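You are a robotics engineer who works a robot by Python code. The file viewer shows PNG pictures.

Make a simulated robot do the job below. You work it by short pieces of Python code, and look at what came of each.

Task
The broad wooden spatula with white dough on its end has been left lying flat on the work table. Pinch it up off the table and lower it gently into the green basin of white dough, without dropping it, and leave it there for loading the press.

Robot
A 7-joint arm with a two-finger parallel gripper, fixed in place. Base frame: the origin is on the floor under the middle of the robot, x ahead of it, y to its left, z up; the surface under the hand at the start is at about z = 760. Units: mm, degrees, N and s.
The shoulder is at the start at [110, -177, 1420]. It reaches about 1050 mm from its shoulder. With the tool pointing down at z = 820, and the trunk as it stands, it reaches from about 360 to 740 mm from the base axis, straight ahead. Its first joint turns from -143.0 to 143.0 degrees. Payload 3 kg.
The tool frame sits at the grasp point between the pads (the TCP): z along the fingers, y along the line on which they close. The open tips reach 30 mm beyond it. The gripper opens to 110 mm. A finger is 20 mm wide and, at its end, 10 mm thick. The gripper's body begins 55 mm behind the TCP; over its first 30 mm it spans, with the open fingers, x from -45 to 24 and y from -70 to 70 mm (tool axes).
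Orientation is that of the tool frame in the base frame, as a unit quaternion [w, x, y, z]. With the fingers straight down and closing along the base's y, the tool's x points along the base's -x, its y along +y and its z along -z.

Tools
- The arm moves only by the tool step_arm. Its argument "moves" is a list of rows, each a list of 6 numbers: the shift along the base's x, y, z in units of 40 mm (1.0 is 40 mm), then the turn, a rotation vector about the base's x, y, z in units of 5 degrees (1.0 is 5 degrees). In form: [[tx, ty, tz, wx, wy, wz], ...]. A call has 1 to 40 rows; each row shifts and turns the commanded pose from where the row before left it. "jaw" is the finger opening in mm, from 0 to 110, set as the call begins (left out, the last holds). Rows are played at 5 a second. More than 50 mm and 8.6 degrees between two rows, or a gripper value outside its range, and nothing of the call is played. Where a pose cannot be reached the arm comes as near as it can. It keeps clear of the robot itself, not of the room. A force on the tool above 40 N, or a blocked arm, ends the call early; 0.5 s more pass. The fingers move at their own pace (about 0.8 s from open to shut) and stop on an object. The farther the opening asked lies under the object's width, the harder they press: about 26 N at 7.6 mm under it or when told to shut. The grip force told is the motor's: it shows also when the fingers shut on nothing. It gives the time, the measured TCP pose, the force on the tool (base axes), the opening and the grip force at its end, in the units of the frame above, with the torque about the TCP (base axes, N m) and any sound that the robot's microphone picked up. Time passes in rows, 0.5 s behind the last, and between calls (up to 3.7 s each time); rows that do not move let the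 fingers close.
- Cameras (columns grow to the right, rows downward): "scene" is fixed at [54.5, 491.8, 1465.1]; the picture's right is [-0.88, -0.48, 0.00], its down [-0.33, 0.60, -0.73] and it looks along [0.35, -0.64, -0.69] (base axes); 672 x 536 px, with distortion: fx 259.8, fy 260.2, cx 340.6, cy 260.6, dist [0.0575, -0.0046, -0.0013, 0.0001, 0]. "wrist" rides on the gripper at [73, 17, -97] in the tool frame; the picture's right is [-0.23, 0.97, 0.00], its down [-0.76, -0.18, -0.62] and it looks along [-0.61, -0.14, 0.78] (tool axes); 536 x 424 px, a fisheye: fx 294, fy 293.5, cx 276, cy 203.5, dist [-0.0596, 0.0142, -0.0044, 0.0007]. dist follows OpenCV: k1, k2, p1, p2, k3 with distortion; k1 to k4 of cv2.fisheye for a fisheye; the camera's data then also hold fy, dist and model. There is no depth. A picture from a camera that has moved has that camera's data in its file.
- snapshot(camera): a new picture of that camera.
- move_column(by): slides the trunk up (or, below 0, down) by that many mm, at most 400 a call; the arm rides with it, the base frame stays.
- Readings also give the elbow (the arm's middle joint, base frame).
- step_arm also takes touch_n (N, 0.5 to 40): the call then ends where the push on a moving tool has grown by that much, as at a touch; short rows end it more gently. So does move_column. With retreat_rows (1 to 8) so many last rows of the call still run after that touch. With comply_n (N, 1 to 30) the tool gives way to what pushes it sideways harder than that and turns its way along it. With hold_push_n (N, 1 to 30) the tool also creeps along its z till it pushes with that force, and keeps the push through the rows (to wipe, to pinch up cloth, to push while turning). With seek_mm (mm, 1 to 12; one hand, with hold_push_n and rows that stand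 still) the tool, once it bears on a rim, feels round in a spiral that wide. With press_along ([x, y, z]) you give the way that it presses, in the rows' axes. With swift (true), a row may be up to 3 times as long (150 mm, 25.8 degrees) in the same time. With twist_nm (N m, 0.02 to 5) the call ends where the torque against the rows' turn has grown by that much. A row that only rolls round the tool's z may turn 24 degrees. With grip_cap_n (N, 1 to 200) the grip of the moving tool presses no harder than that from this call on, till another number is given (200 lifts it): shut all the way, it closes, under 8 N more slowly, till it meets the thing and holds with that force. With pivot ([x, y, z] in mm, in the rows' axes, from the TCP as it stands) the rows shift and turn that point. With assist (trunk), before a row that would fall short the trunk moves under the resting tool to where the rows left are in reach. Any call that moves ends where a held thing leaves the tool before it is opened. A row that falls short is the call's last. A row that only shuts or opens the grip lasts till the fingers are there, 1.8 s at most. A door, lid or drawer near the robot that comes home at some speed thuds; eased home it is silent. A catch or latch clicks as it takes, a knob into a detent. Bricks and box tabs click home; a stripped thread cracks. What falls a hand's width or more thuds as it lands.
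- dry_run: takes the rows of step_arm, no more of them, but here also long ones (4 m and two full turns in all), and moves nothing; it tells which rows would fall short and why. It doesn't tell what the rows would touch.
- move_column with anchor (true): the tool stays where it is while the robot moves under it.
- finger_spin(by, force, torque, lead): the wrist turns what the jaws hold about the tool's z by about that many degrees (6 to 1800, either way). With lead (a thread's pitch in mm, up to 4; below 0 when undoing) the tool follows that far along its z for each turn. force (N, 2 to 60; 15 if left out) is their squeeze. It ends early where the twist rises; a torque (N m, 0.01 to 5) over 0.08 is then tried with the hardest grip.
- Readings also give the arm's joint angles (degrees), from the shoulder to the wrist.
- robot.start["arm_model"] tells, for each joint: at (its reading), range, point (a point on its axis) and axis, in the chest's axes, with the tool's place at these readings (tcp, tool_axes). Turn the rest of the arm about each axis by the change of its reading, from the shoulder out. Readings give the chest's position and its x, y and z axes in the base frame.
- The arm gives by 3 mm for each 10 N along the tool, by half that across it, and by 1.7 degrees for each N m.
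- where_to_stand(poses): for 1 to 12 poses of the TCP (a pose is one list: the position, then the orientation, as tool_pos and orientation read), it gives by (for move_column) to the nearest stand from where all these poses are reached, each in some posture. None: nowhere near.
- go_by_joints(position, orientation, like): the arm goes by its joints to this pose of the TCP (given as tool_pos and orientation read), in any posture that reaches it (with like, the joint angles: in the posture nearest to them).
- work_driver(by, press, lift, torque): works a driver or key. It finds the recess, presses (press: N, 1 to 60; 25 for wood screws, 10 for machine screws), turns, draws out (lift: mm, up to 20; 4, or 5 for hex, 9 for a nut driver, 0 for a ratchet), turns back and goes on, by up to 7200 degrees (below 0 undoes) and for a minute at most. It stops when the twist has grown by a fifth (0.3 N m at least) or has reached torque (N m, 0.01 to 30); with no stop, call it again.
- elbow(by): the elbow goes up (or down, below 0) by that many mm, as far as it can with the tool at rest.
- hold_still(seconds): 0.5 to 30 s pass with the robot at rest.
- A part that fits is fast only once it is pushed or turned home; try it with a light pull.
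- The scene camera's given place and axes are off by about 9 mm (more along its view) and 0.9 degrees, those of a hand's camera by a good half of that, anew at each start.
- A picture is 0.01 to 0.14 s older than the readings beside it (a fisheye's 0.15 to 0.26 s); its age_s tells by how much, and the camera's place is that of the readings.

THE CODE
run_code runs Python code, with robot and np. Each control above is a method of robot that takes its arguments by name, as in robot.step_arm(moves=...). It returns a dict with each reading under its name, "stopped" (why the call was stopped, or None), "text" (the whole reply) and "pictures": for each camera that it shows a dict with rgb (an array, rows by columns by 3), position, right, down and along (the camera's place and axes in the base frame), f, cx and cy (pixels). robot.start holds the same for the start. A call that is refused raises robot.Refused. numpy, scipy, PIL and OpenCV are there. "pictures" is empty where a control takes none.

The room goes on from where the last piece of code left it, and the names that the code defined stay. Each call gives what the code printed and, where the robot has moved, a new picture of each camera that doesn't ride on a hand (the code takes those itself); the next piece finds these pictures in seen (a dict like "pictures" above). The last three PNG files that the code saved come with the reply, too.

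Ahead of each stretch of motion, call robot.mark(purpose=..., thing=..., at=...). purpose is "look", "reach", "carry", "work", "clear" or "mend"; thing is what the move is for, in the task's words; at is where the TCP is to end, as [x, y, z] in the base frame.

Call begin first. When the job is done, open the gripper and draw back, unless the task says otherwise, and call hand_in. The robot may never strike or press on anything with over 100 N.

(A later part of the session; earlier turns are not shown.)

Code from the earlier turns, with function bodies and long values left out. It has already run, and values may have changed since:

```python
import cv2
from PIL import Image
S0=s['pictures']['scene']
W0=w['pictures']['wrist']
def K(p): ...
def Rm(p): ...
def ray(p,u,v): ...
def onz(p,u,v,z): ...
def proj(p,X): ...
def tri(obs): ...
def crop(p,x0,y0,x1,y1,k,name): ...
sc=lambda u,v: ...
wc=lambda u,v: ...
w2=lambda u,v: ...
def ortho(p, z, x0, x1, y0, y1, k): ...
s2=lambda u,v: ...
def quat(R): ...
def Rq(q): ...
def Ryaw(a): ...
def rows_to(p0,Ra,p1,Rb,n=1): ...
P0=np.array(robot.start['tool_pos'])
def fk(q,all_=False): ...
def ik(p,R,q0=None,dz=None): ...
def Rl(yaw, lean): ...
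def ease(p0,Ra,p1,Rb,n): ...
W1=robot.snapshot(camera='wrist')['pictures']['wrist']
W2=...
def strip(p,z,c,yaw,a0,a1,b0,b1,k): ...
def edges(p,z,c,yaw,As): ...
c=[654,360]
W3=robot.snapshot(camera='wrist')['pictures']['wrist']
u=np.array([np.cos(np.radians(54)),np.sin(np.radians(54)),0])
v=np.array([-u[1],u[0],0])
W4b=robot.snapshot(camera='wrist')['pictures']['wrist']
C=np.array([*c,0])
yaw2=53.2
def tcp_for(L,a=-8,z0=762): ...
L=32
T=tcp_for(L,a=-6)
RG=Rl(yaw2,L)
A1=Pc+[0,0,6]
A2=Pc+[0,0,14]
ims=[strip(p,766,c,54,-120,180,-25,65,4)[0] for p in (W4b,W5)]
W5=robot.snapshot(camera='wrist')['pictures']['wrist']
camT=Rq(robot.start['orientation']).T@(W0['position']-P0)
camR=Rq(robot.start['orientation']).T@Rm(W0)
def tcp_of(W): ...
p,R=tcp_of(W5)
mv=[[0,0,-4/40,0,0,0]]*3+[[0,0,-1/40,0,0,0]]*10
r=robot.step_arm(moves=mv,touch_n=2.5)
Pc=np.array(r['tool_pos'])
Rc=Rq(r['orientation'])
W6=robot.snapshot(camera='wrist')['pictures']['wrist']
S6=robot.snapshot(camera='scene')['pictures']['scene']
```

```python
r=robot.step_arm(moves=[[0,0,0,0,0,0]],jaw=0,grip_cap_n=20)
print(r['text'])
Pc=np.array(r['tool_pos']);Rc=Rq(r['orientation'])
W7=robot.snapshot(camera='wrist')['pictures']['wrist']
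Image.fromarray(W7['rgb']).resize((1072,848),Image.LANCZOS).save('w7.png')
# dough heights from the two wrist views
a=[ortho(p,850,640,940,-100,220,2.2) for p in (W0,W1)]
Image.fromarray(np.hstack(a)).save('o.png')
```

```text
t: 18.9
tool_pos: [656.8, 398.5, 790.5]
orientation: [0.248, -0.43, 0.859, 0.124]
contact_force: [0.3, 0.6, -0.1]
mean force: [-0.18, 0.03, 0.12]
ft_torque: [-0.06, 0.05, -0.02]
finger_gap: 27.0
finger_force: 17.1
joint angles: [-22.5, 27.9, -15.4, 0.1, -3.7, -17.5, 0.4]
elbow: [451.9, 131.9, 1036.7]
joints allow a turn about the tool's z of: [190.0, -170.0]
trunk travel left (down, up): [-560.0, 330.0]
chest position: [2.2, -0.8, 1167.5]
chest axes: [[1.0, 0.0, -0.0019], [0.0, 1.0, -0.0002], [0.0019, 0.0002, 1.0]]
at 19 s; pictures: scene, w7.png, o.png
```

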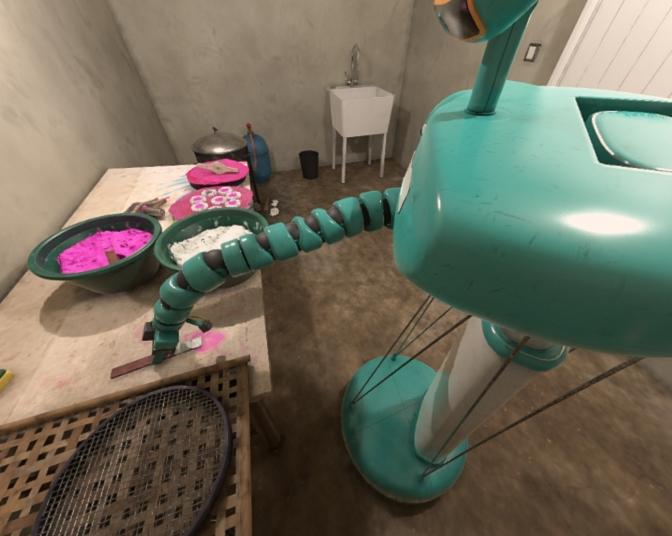

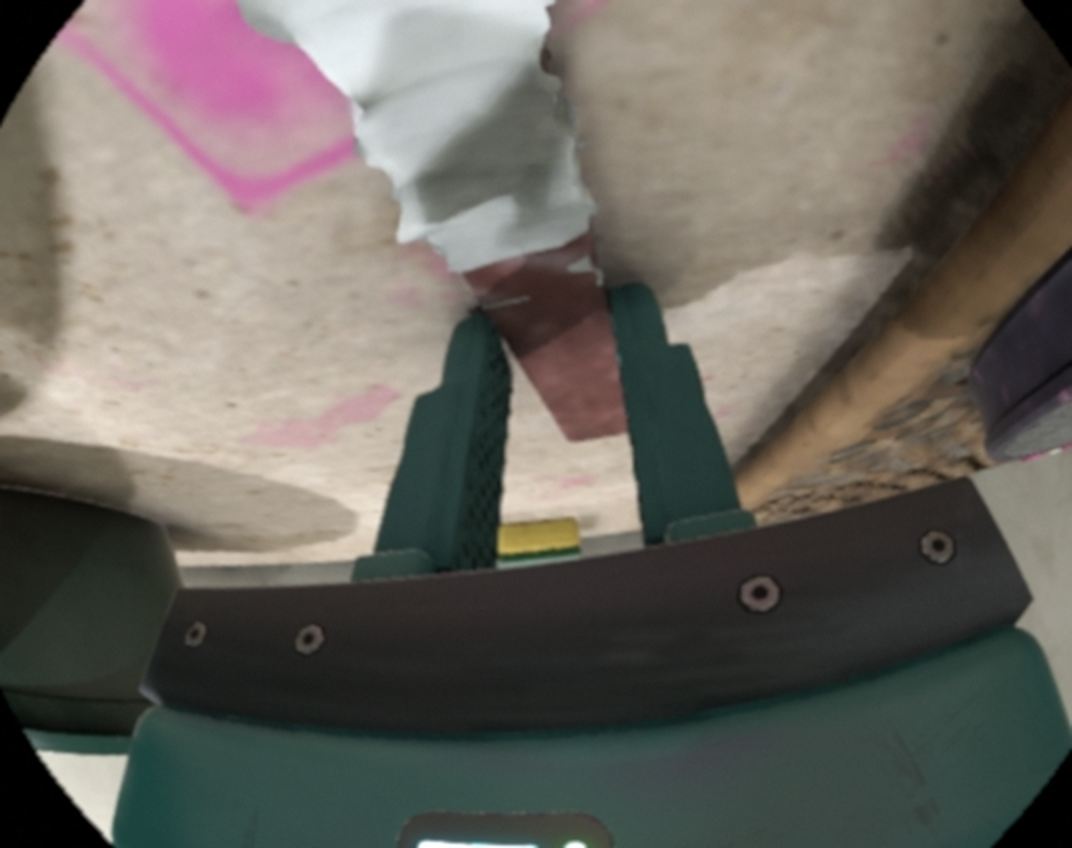

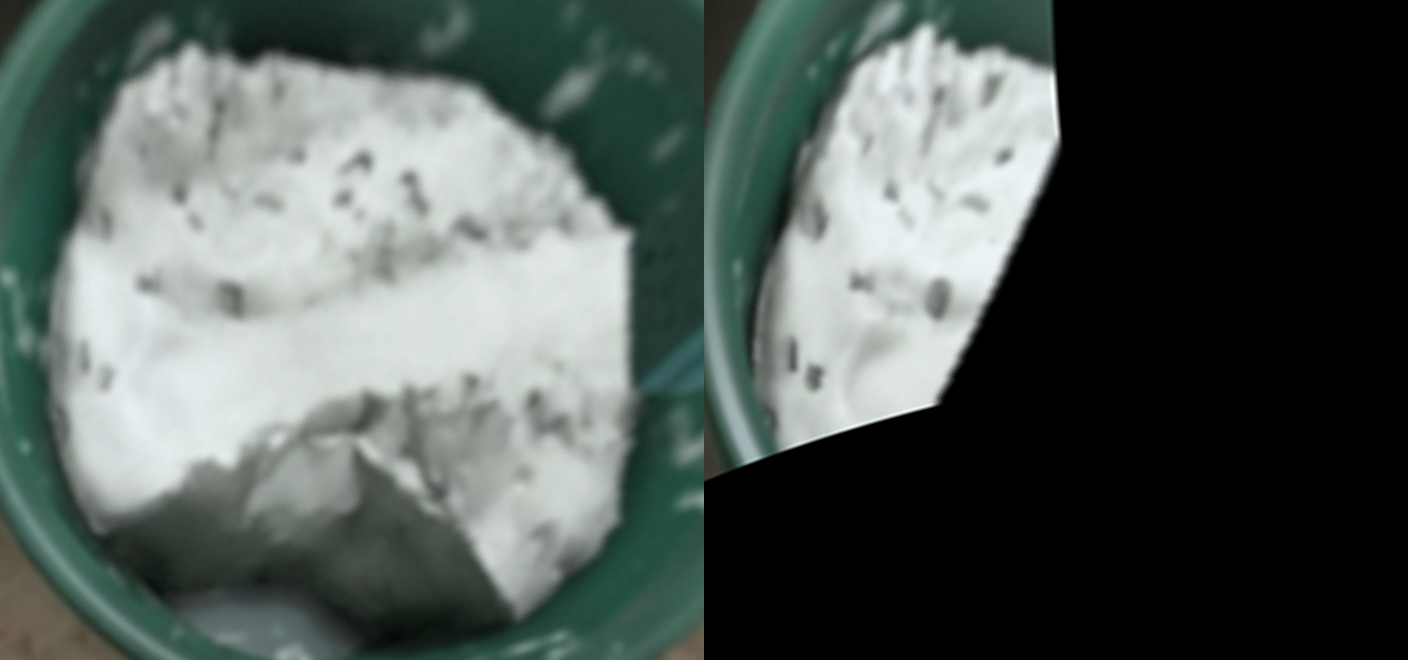

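```python
Zg=Pc[2]
robot.mark(purpose='carry',thing='wooden spatula with white dough',at=[793,42,884])
r=robot.step_arm(moves=[[0,0,d/40,0,0,0] for d in (3,7,10,10)])
print(r['text'])
Pc=np.array(r['tool_pos']);Rc=Rq(r['orientation'])
W8=robot.snapshot(camera='wrist')['pictures']['wrist']
Image.fromarray(W8['rgb']).resize((1072,848),Image.LANCZOS).save('w8.png')
S8=robot.snapshot(camera='scene')['pictures']['scene'];crop(S8,95,300,215,385,9,'s8.png')
for yaw in (60,70,80,90,100):
    uu=np.array([np.cos(np.radians(yaw)),np.sin(np.radians(yaw)),0]);T=np.array([793,55,0])-13*uu;RL=Rl(yaw,32)
    A=np.array([665,360,965]);B=T+[0,0,970]
    mv=rows_to(Pc,Rc,A,Rc,3)+rows_to(A,Rc,B,RL,8)+rows_to(B,RL,T+[0,0,870],RL,4)
    x,e=ik(T+[0,0,880],RL,q0=[0,28,0,8,20,-30,-50],dz=-167.6)
    print(yaw,x,round(e,1),robot.dry_run(moves=mv)['text'])
```

```text
t: 20.4
tool_pos: [657.4, 398.6, 822.0]
orientation: [0.249, -0.431, 0.858, 0.124]
contact_force: [0.0, -1.1, -0.6]
ft_torque: [0.01, -0.01, -0.02]
finger_gap: 27.0
finger_force: 17.5
joint angles: [-18.7, 28.3, -18.0, 0.9, -4.2, -19.0, 1.8]
elbow: [452.8, 126.2, 1050.9]
joints allow a turn about the tool's z of: [180.0, -170.0]
trunk travel left (down, up): [-560.0, 330.0]
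chest position: [2.3, -0.8, 1167.5]
chest axes: [[1.0, 0.0, -0.002], [0.0, 1.0, -0.0002], [0.002, 0.0002, 1.0]]
60 [-18.5  31.9  10.9  -3.9  28.6 -22.4 -71.9   0. ] 0.0 every row is in reach
70 [ -8.5  31.5   4.2  -3.1  30.8 -24.2 -76.7  -0. ] 0.0 every row is in reach
80 [-13.   29.6   7.9   1.1  32.  -29.7 -82.1  -0. ] 0.0 every row is in reach
90 [  0.1  27.3  -1.6   6.2  32.4 -34.1 -78.5  -1.3] 0.0 every row is in reach
100 [ -0.4  26.7  -1.1   7.3  33.3 -36.2 -85.6  16.4] 16.4 would fall short: row 11 (row 11: the arm can't take that pose from this posture; short by 28.0 mm and 4.0 degrees; no clear posture reaches the last pose from here; it does with the tool turned by [2.0, -13.0, -8.0] degrees about the base axes; with assist the robot looks for a place from which the rows are in reach)
at 20 s; pictures: scene, w8.png, s8.png
```

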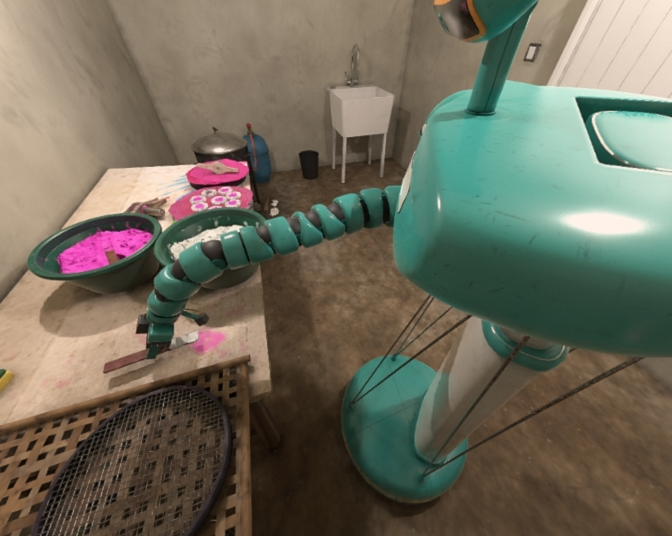

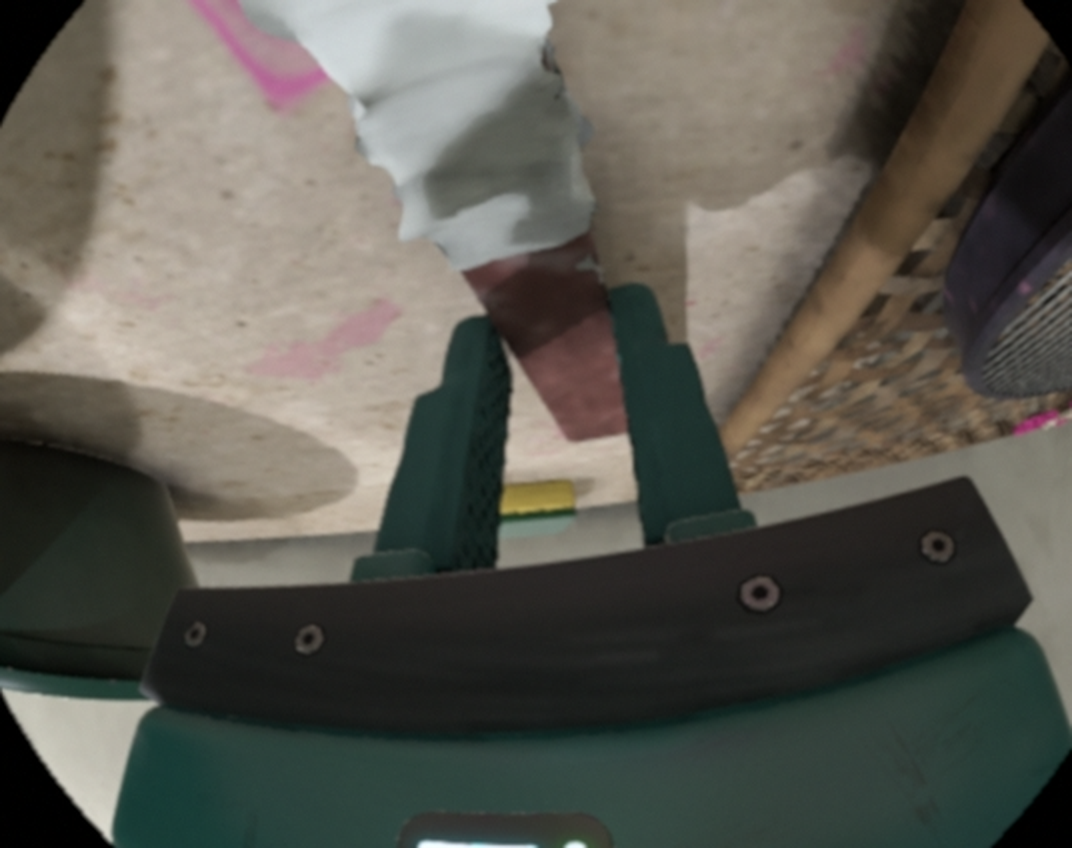

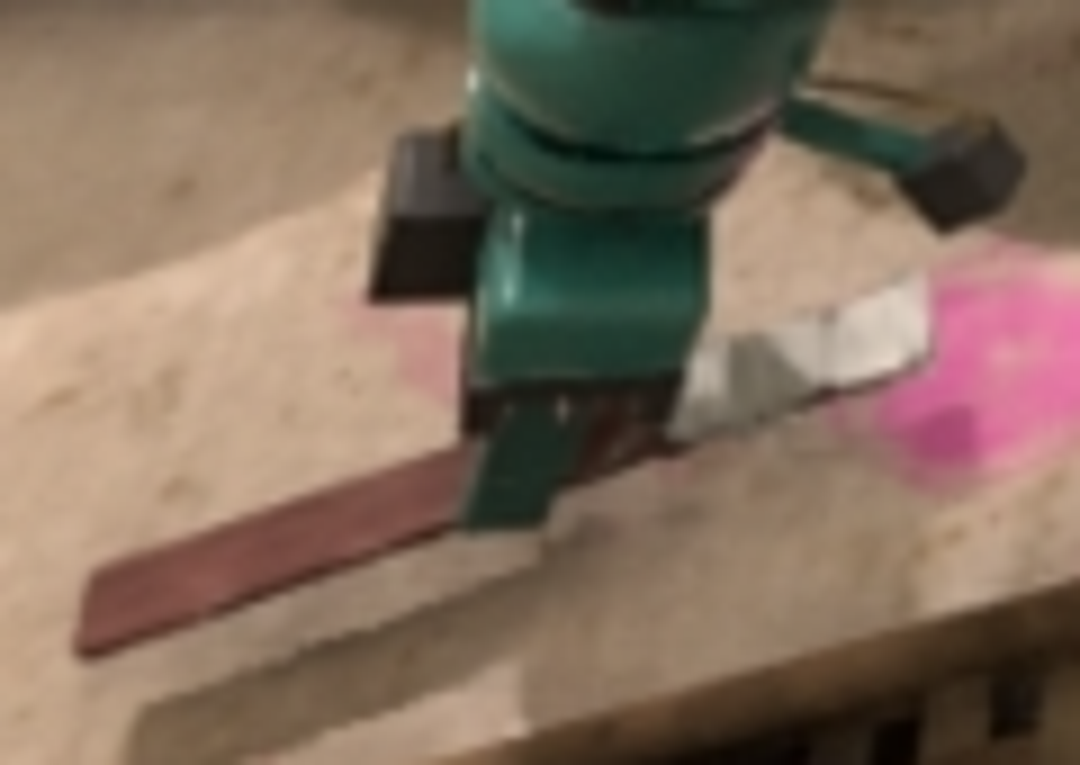

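```python
yawP=80;uu=np.array([np.cos(np.radians(yawP)),np.sin(np.radians(yawP)),0]);TP=np.array([797,55,0])-13*uu
Bz=[Pc,np.array([660,392,1030]),TP+[-25,60,1010],TP+[0,0,945]]
n=20;ts=np.linspace(0,1,400)
cur=np.array([(1-t)**3*Bz[0]+3*(1-t)**2*t*Bz[1]+3*(1-t)*t*t*Bz[2]+t**3*Bz[3] for t in ts])
sl=np.r_[0,np.cumsum(np.linalg.norm(np.diff(cur,axis=0),axis=1))]
ss=0.5-0.5*np.cos(np.linspace(0,np.pi,n+1))
WP=np.stack([np.interp(ss*sl[-1],sl,cur[:,k]) for k in range(3)],1)
yw=yaw2+(yawP-yaw2)*np.clip((ss-.2)/.75,0,1)
mv=[];worst=1e9
for i in range(n):
    mv.append([*map(float,(WP[i+1]-WP[i])/40),0,0,float((yw[i+1]-yw[i])/5)])
    d=np.array([np.cos(np.radians(yw[i+1])),np.sin(np.radians(yw[i+1])),0])
    X=WP[i+1]+np.linspace(-95,120,20)[:,None]*d-[0,0,30]
    worst=min(worst,np.hypot(np.linalg.norm(X[:,:2]-[778,58],axis=1)-172,X[:,2]-907).min())
dr=robot.dry_run(moves=mv)['text'];print(worst,np.abs(np.array(mv)).max(0),dr)
if worst>35 and 'every row' in dr:
    robot.mark(purpose='carry',thing='wooden spatula with white dough',at=[float(TP[0]),float(TP[1]),884])
    r=robot.step_arm(moves=mv);print(r['text'])
    Pc=np.array(r['tool_pos']);Rc=Rq(r['orientation'])
    robot.snapshot(camera='wrist')
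    W9=robot.snapshot(camera='wrist')['pictures']['wrist']
    Image.fromarray(W9['rgb']).resize((1072,848),Image.LANCZOS).save('w9.png')
    S9=robot.snapshot(camera='scene')['pictures']['scene'];crop(S9,135,180,290,295,7,'s9.png')
    a=[ortho(p,850,640,940,-100,220,2.2) for p in (W0,W9)]
    Image.fromarray(np.hstack(a)).save('o.png')
```

```text
41.34938237533489 [0.3 0.9 0.6 0.  0.  0.6] every row is in reach
t: 25.3
tool_pos: [795.9, 42.1, 943.5]
orientation: [0.212, -0.618, 0.736, 0.178]
contact_force: [-0.2, 0.5, 0.2]
ft_torque: [-0.01, 0.04, 0.0]
finger_gap: 27.0
finger_force: 17.2
joint angles: [17.5, 29.7, -16.2, 5.6, 28.6, -32.0, -58.3]
elbow: [571.6, -159.9, 1110.6]
joints allow a turn about the tool's z of: [240.0, -110.0]
trunk travel left (down, up): [-560.0, 330.0]
chest position: [3.2, -0.6, 1166.0]
chest axes: [[1.0, 0.0, -0.0025], [0.0, 1.0, 0.0012], [0.0025, -0.0012, 1.0]]
at 25 s; pictures: scene, w9.png, s9.png, o.png
```

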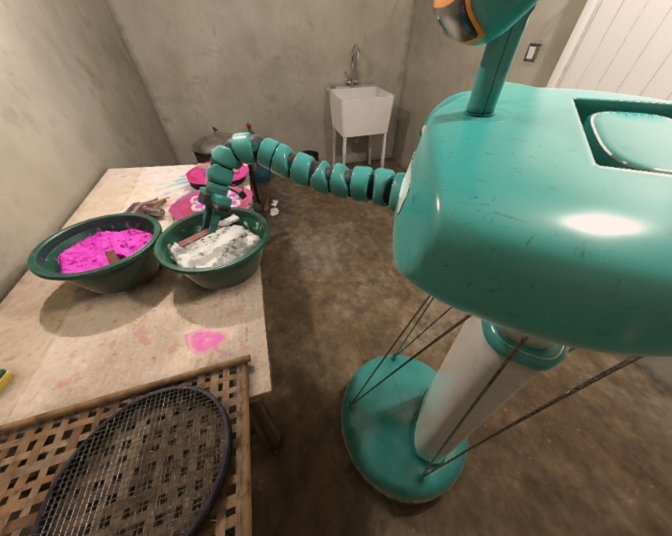

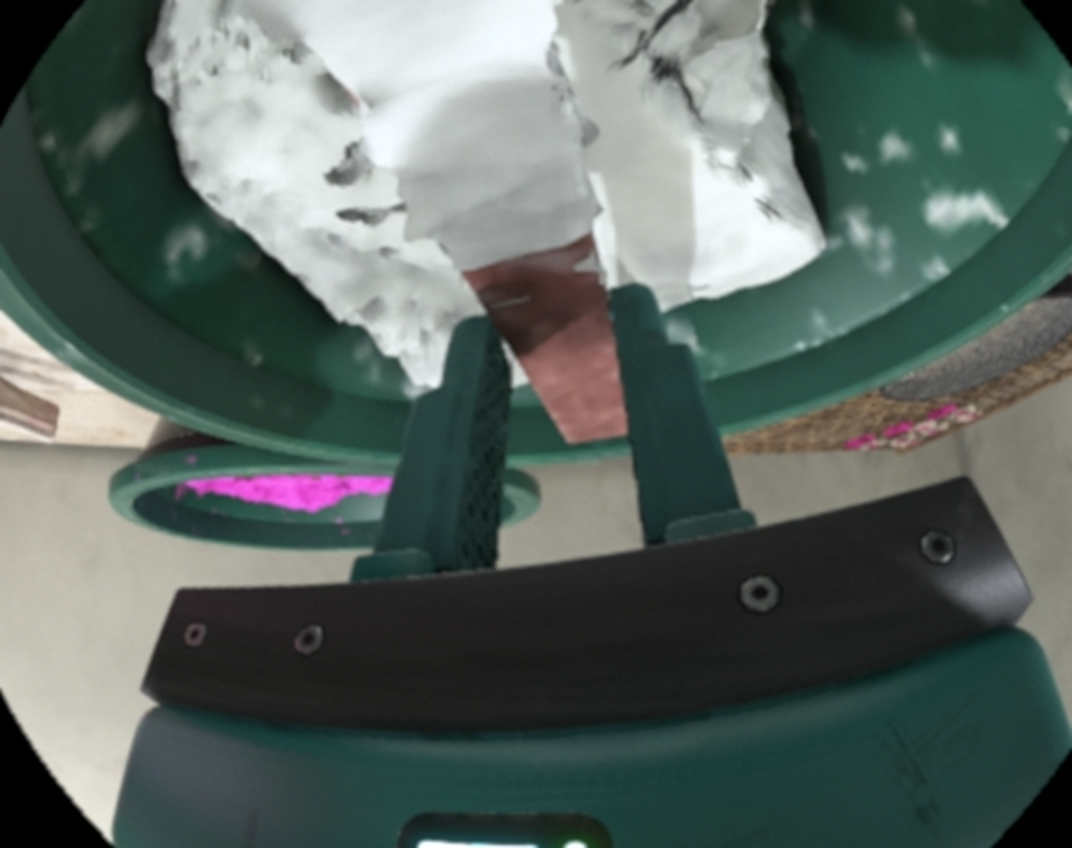

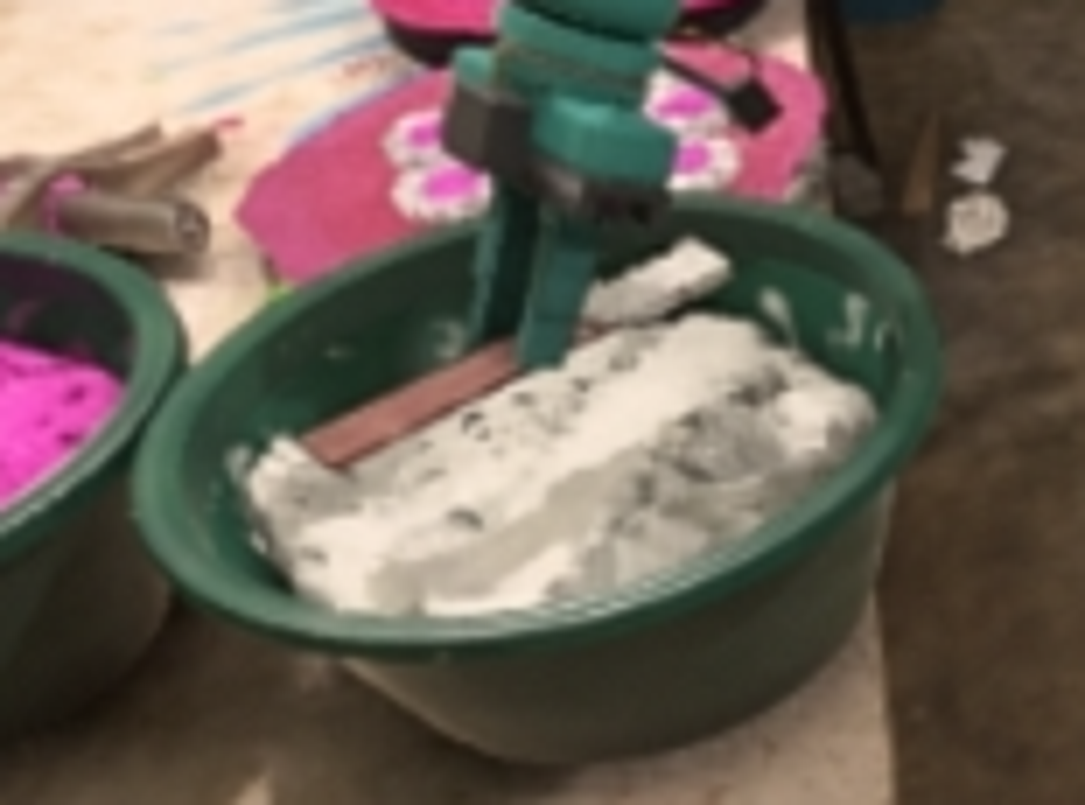

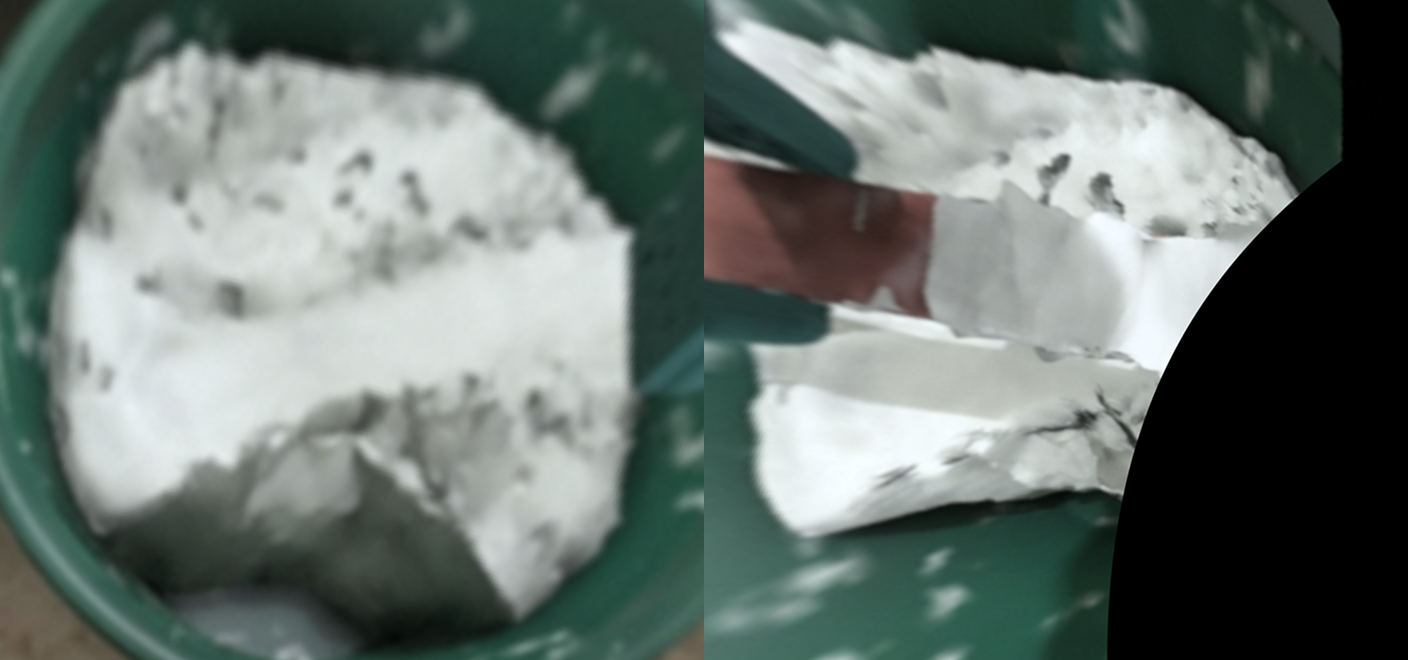

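```python
mv=[[0,0,-5/40,0,0,0]]*9+[[0,0,-3/40,0,0,0]]+[[0,0,-1.5/40,0,0,0]]*16
r=robot.step_arm(moves=mv,touch_n=2.0);print(r['text'])
Pc=np.array(r['tool_pos']);Rc=Rq(r['orientation'])
W10=robot.snapshot(camera='wrist')['pictures']['wrist']
Image.fromarray(W10['rgb']).resize((1072,848),Image.LANCZOS).save('w10.png')
S10=robot.snapshot(camera='scene')['pictures']['scene'];crop(S10,135,180,290,295,7,'s10.png')
```

```text
t: 29.1
tool_pos: [794.6, 43.1, 889.1]
orientation: [0.212, -0.618, 0.735, 0.179]
contact_force: [-0.2, -0.2, 1.8]
ft_torque: [0.06, -0.02, 0.03]
finger_gap: 27.0
finger_force: 17.6
joint angles: [17.6, 27.8, -16.4, 5.7, 25.3, -30.8, -61.1]
elbow: [564.6, -158.5, 1070.4]
joints allow a turn about the tool's z of: [250.0, -110.0]
trunk travel left (down, up): [-558.0, 332.0]
chest position: [2.9, -0.7, 1166.0]
chest axes: [[1.0, 0.0, -0.0023], [0.0, 1.0, 0.0013], [0.0023, -0.0013, 1.0]]
stopped in row 17: the force on the tool changed by as much as was asked; the commanded pose now lies on the row's line, as far along as the tool got
at 29 s; pictures: scene, w10.png, s10.png
```

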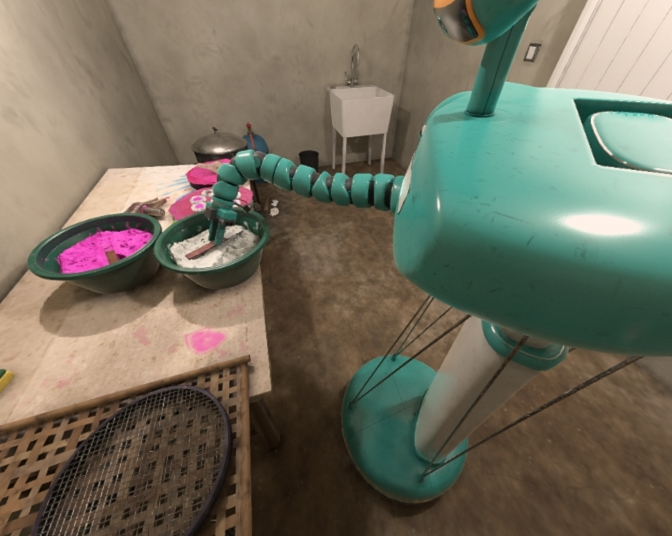

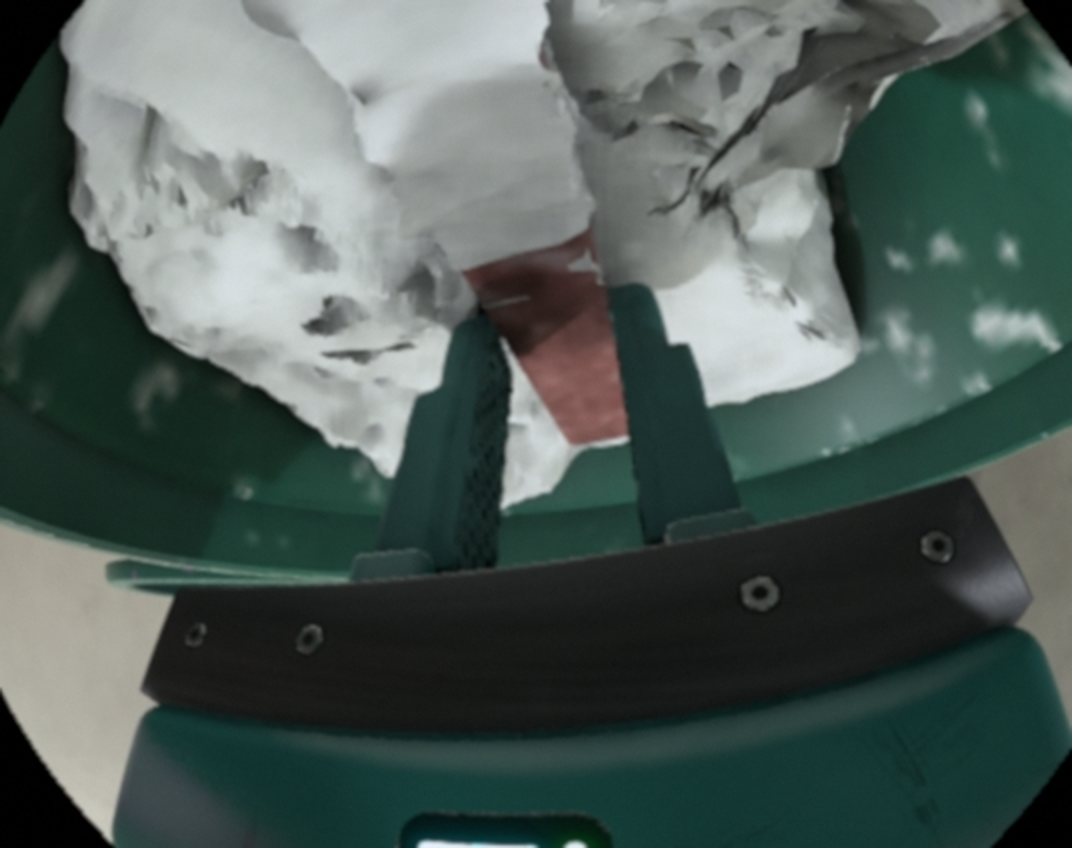

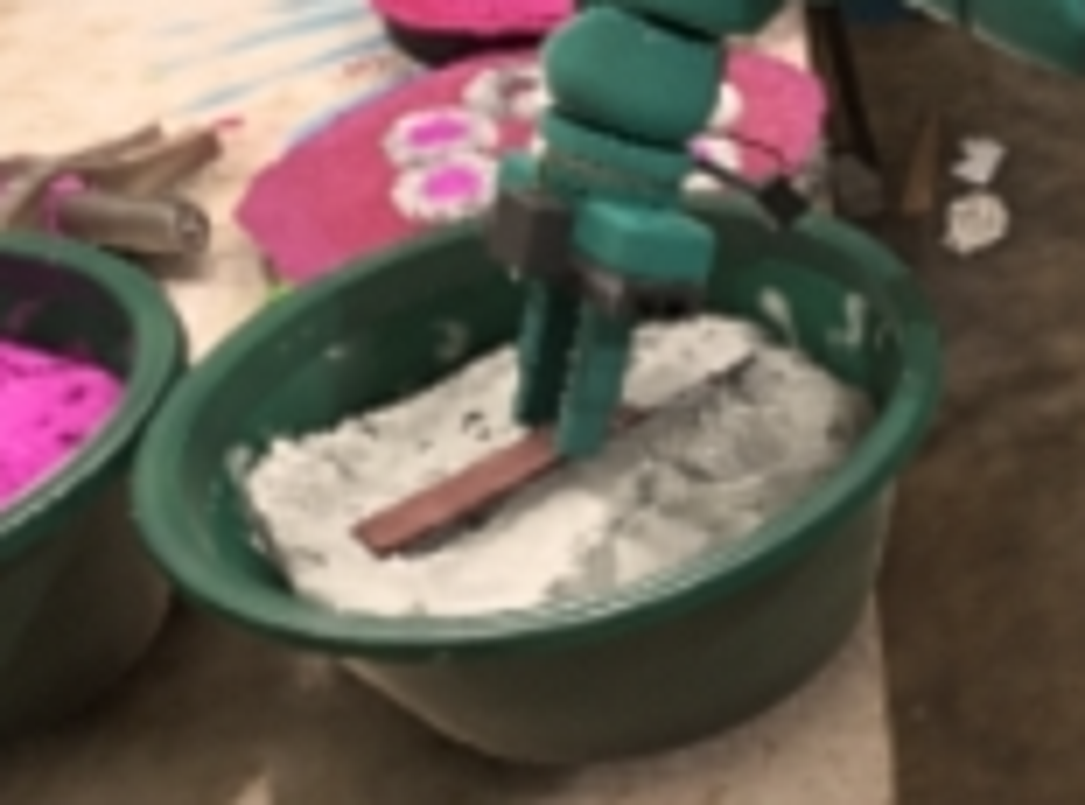

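```python
E=Pc+[-25,-15,150]
up=[[0,0,d/40,0,0,0] for d in (3,8,14)]
rest=[[*map(float,(E-Pc-[0,0,25])*k/40),0,0,0] for k in (.17,.22,.23,.2,.13,.05)]
dr=robot.dry_run(moves=up+rest)['text'];print(dr)
robot.mark(purpose='clear',thing='wooden spatula with white dough',at=[float(t) for t in E])
r=robot.step_arm(moves=[[0,0,0,0,0,0]],jaw=45);print(r['text'])
W11=robot.snapshot(camera='wrist')['pictures']['wrist']
Image.fromarray(W11['rgb']).resize((1072,848),Image.LANCZOS).save('w11.png')
if r['finger_gap']>40 and 'every row' in dr:
    r=robot.step_arm(moves=up+rest);print(r['text'])
W12=robot.snapshot(camera='wrist')['pictures']['wrist']
Image.fromarray(W12['rgb']).resize((1072,848),Image.LANCZOS).save('w12.png')
S12=robot.snapshot(camera='scene')['pictures']['scene']
Image.fromarray(np.vstack([cv2.resize(p['rgb'][150:310,0:300],None,fx=4,fy=4,interpolation=cv2.INTER_CUBIC) for p in (S0,S12)])).save('s12.png')
```

```text
every row is in reach
t: 29.9
tool_pos: [793.0, 42.3, 890.7]
orientation: [0.212, -0.618, 0.735, 0.179]
contact_force: [-2.9, 0.8, 1.1]
mean force: [-1.36, -0.18, 1.33]
ft_torque: [0.04, 0.0, 0.02]
finger_gap: 44.7
finger_force: 0.0
joint angles: [17.7, 27.7, -16.5, 5.8, 25.3, -30.9, -60.9]
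elbow: [564.5, -155.1, 1070.9]
joints allow a turn about the tool's z of: [250.0, -110.0]
trunk travel left (down, up): [-558.0, 332.0]
chest position: [2.8, -0.5, 1166.1]
chest axes: [[1.0, 0.0001, -0.0021], [-0.0001, 1.0, 0.0011], [0.0021, -0.0011, 1.0]]
t: 32.1
tool_pos: [768.8, 25.6, 1037.9]
orientation: [0.212, -0.618, 0.736, 0.179]
contact_force: [0.4, -0.1, 0.0]
ft_torque: [-0.03, -0.03, 0.02]
finger_gap: 44.8
finger_force: 0.0
joint angles: [22.3, 31.3, -18.0, 8.3, 33.5, -36.2, -50.0]
elbow: [558.3, -182.1, 1157.0]
joints allow a turn about the tool's z of: [230.0, -120.0]
trunk travel left (down, up): [-558.0, 332.0]
chest position: [2.3, -1.6, 1164.2]
chest axes: [[1.0, -0.0001, -0.0024], [0.0001, 1.0, 0.0013], [0.0024, -0.0013, 1.0]]
at 32 s; pictures: scene, w11.png, w12.png, s12.png
```

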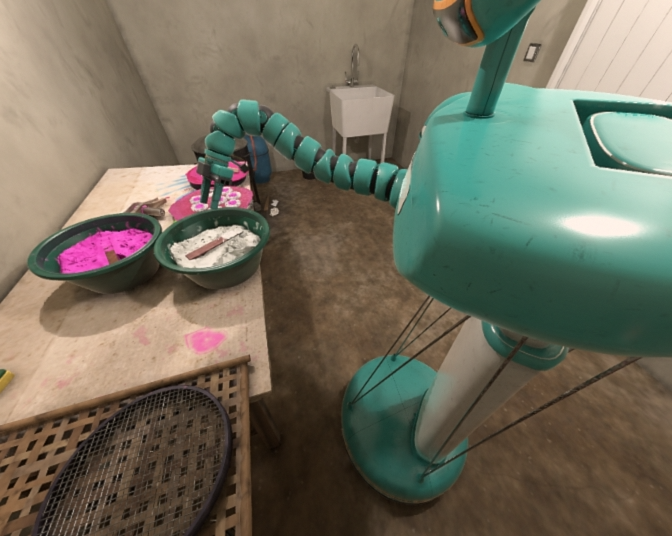

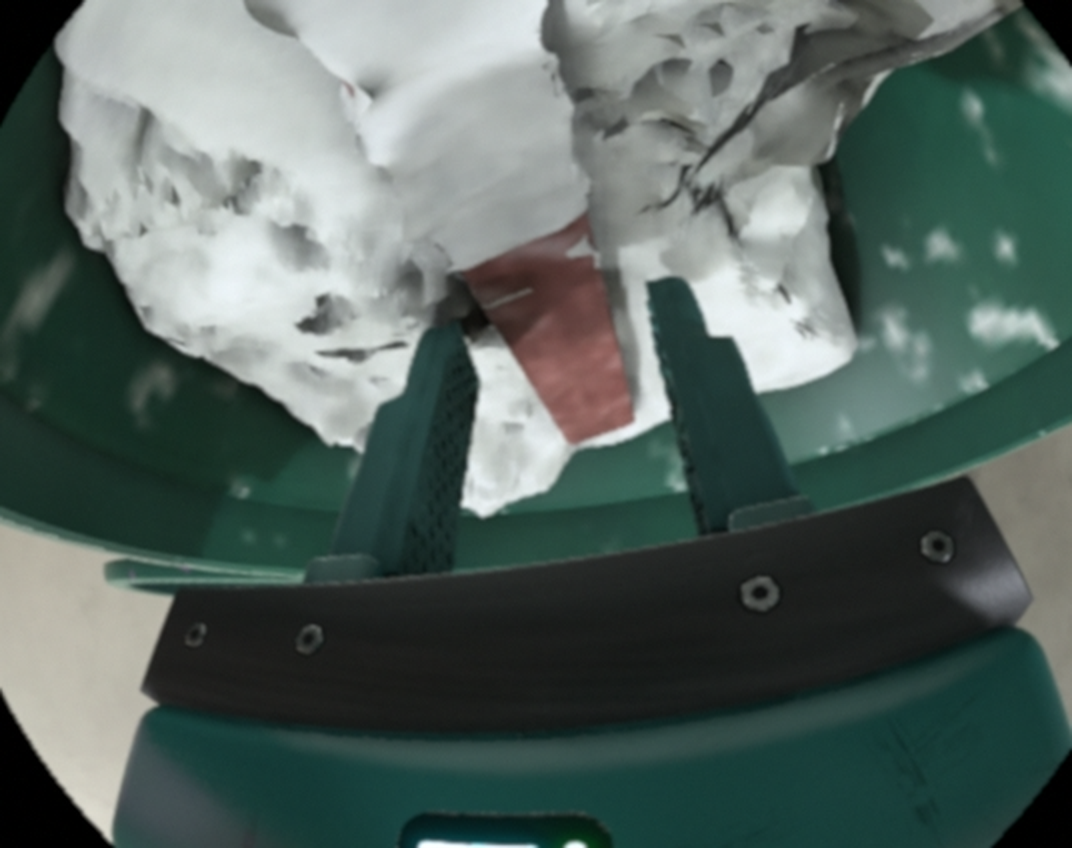

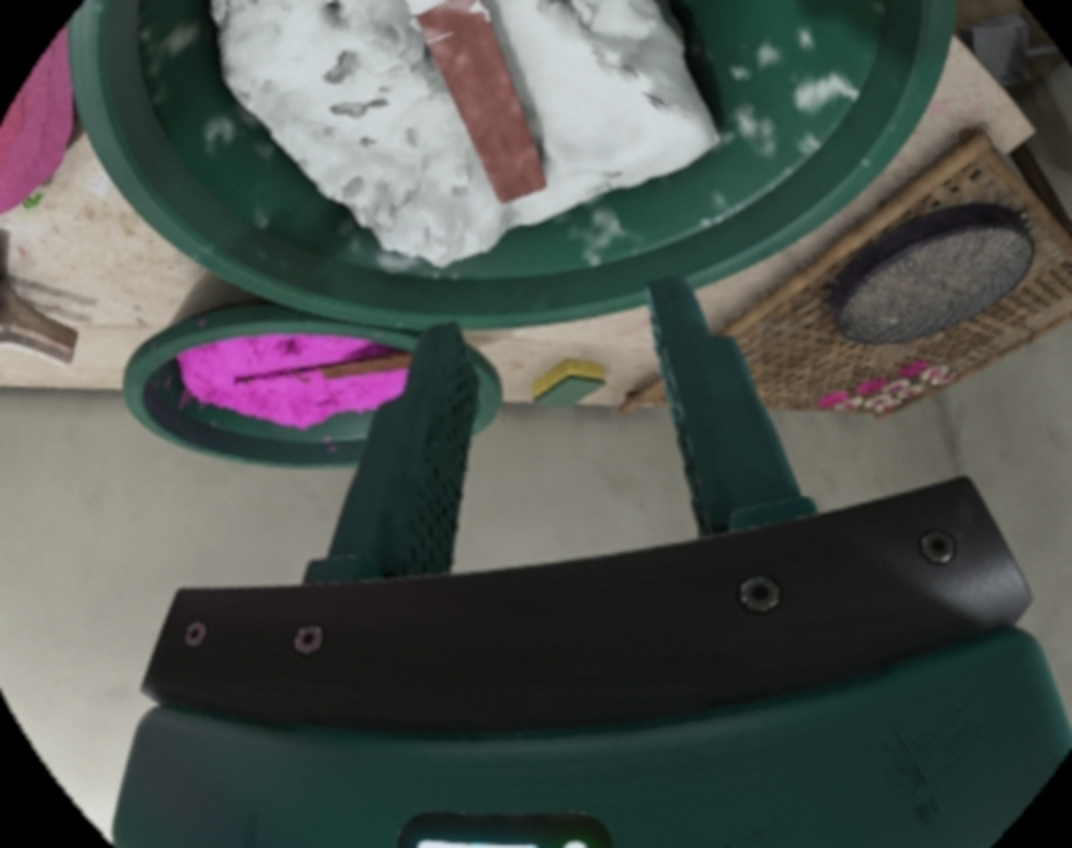

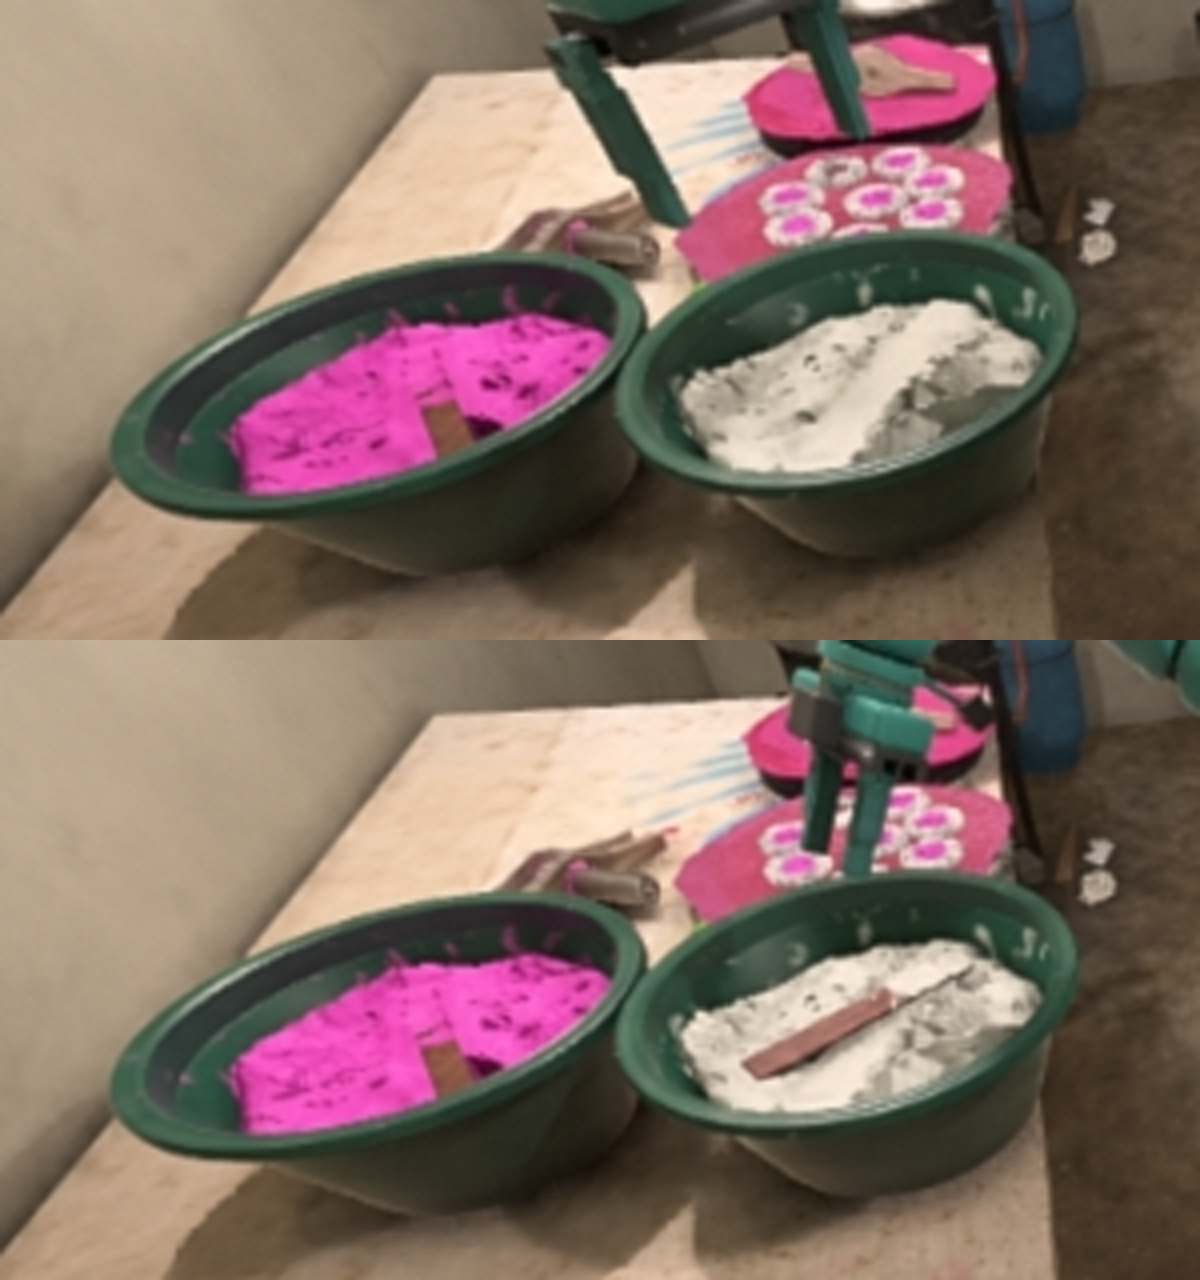

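Request:
hand_in()

```text
Handed in.
```

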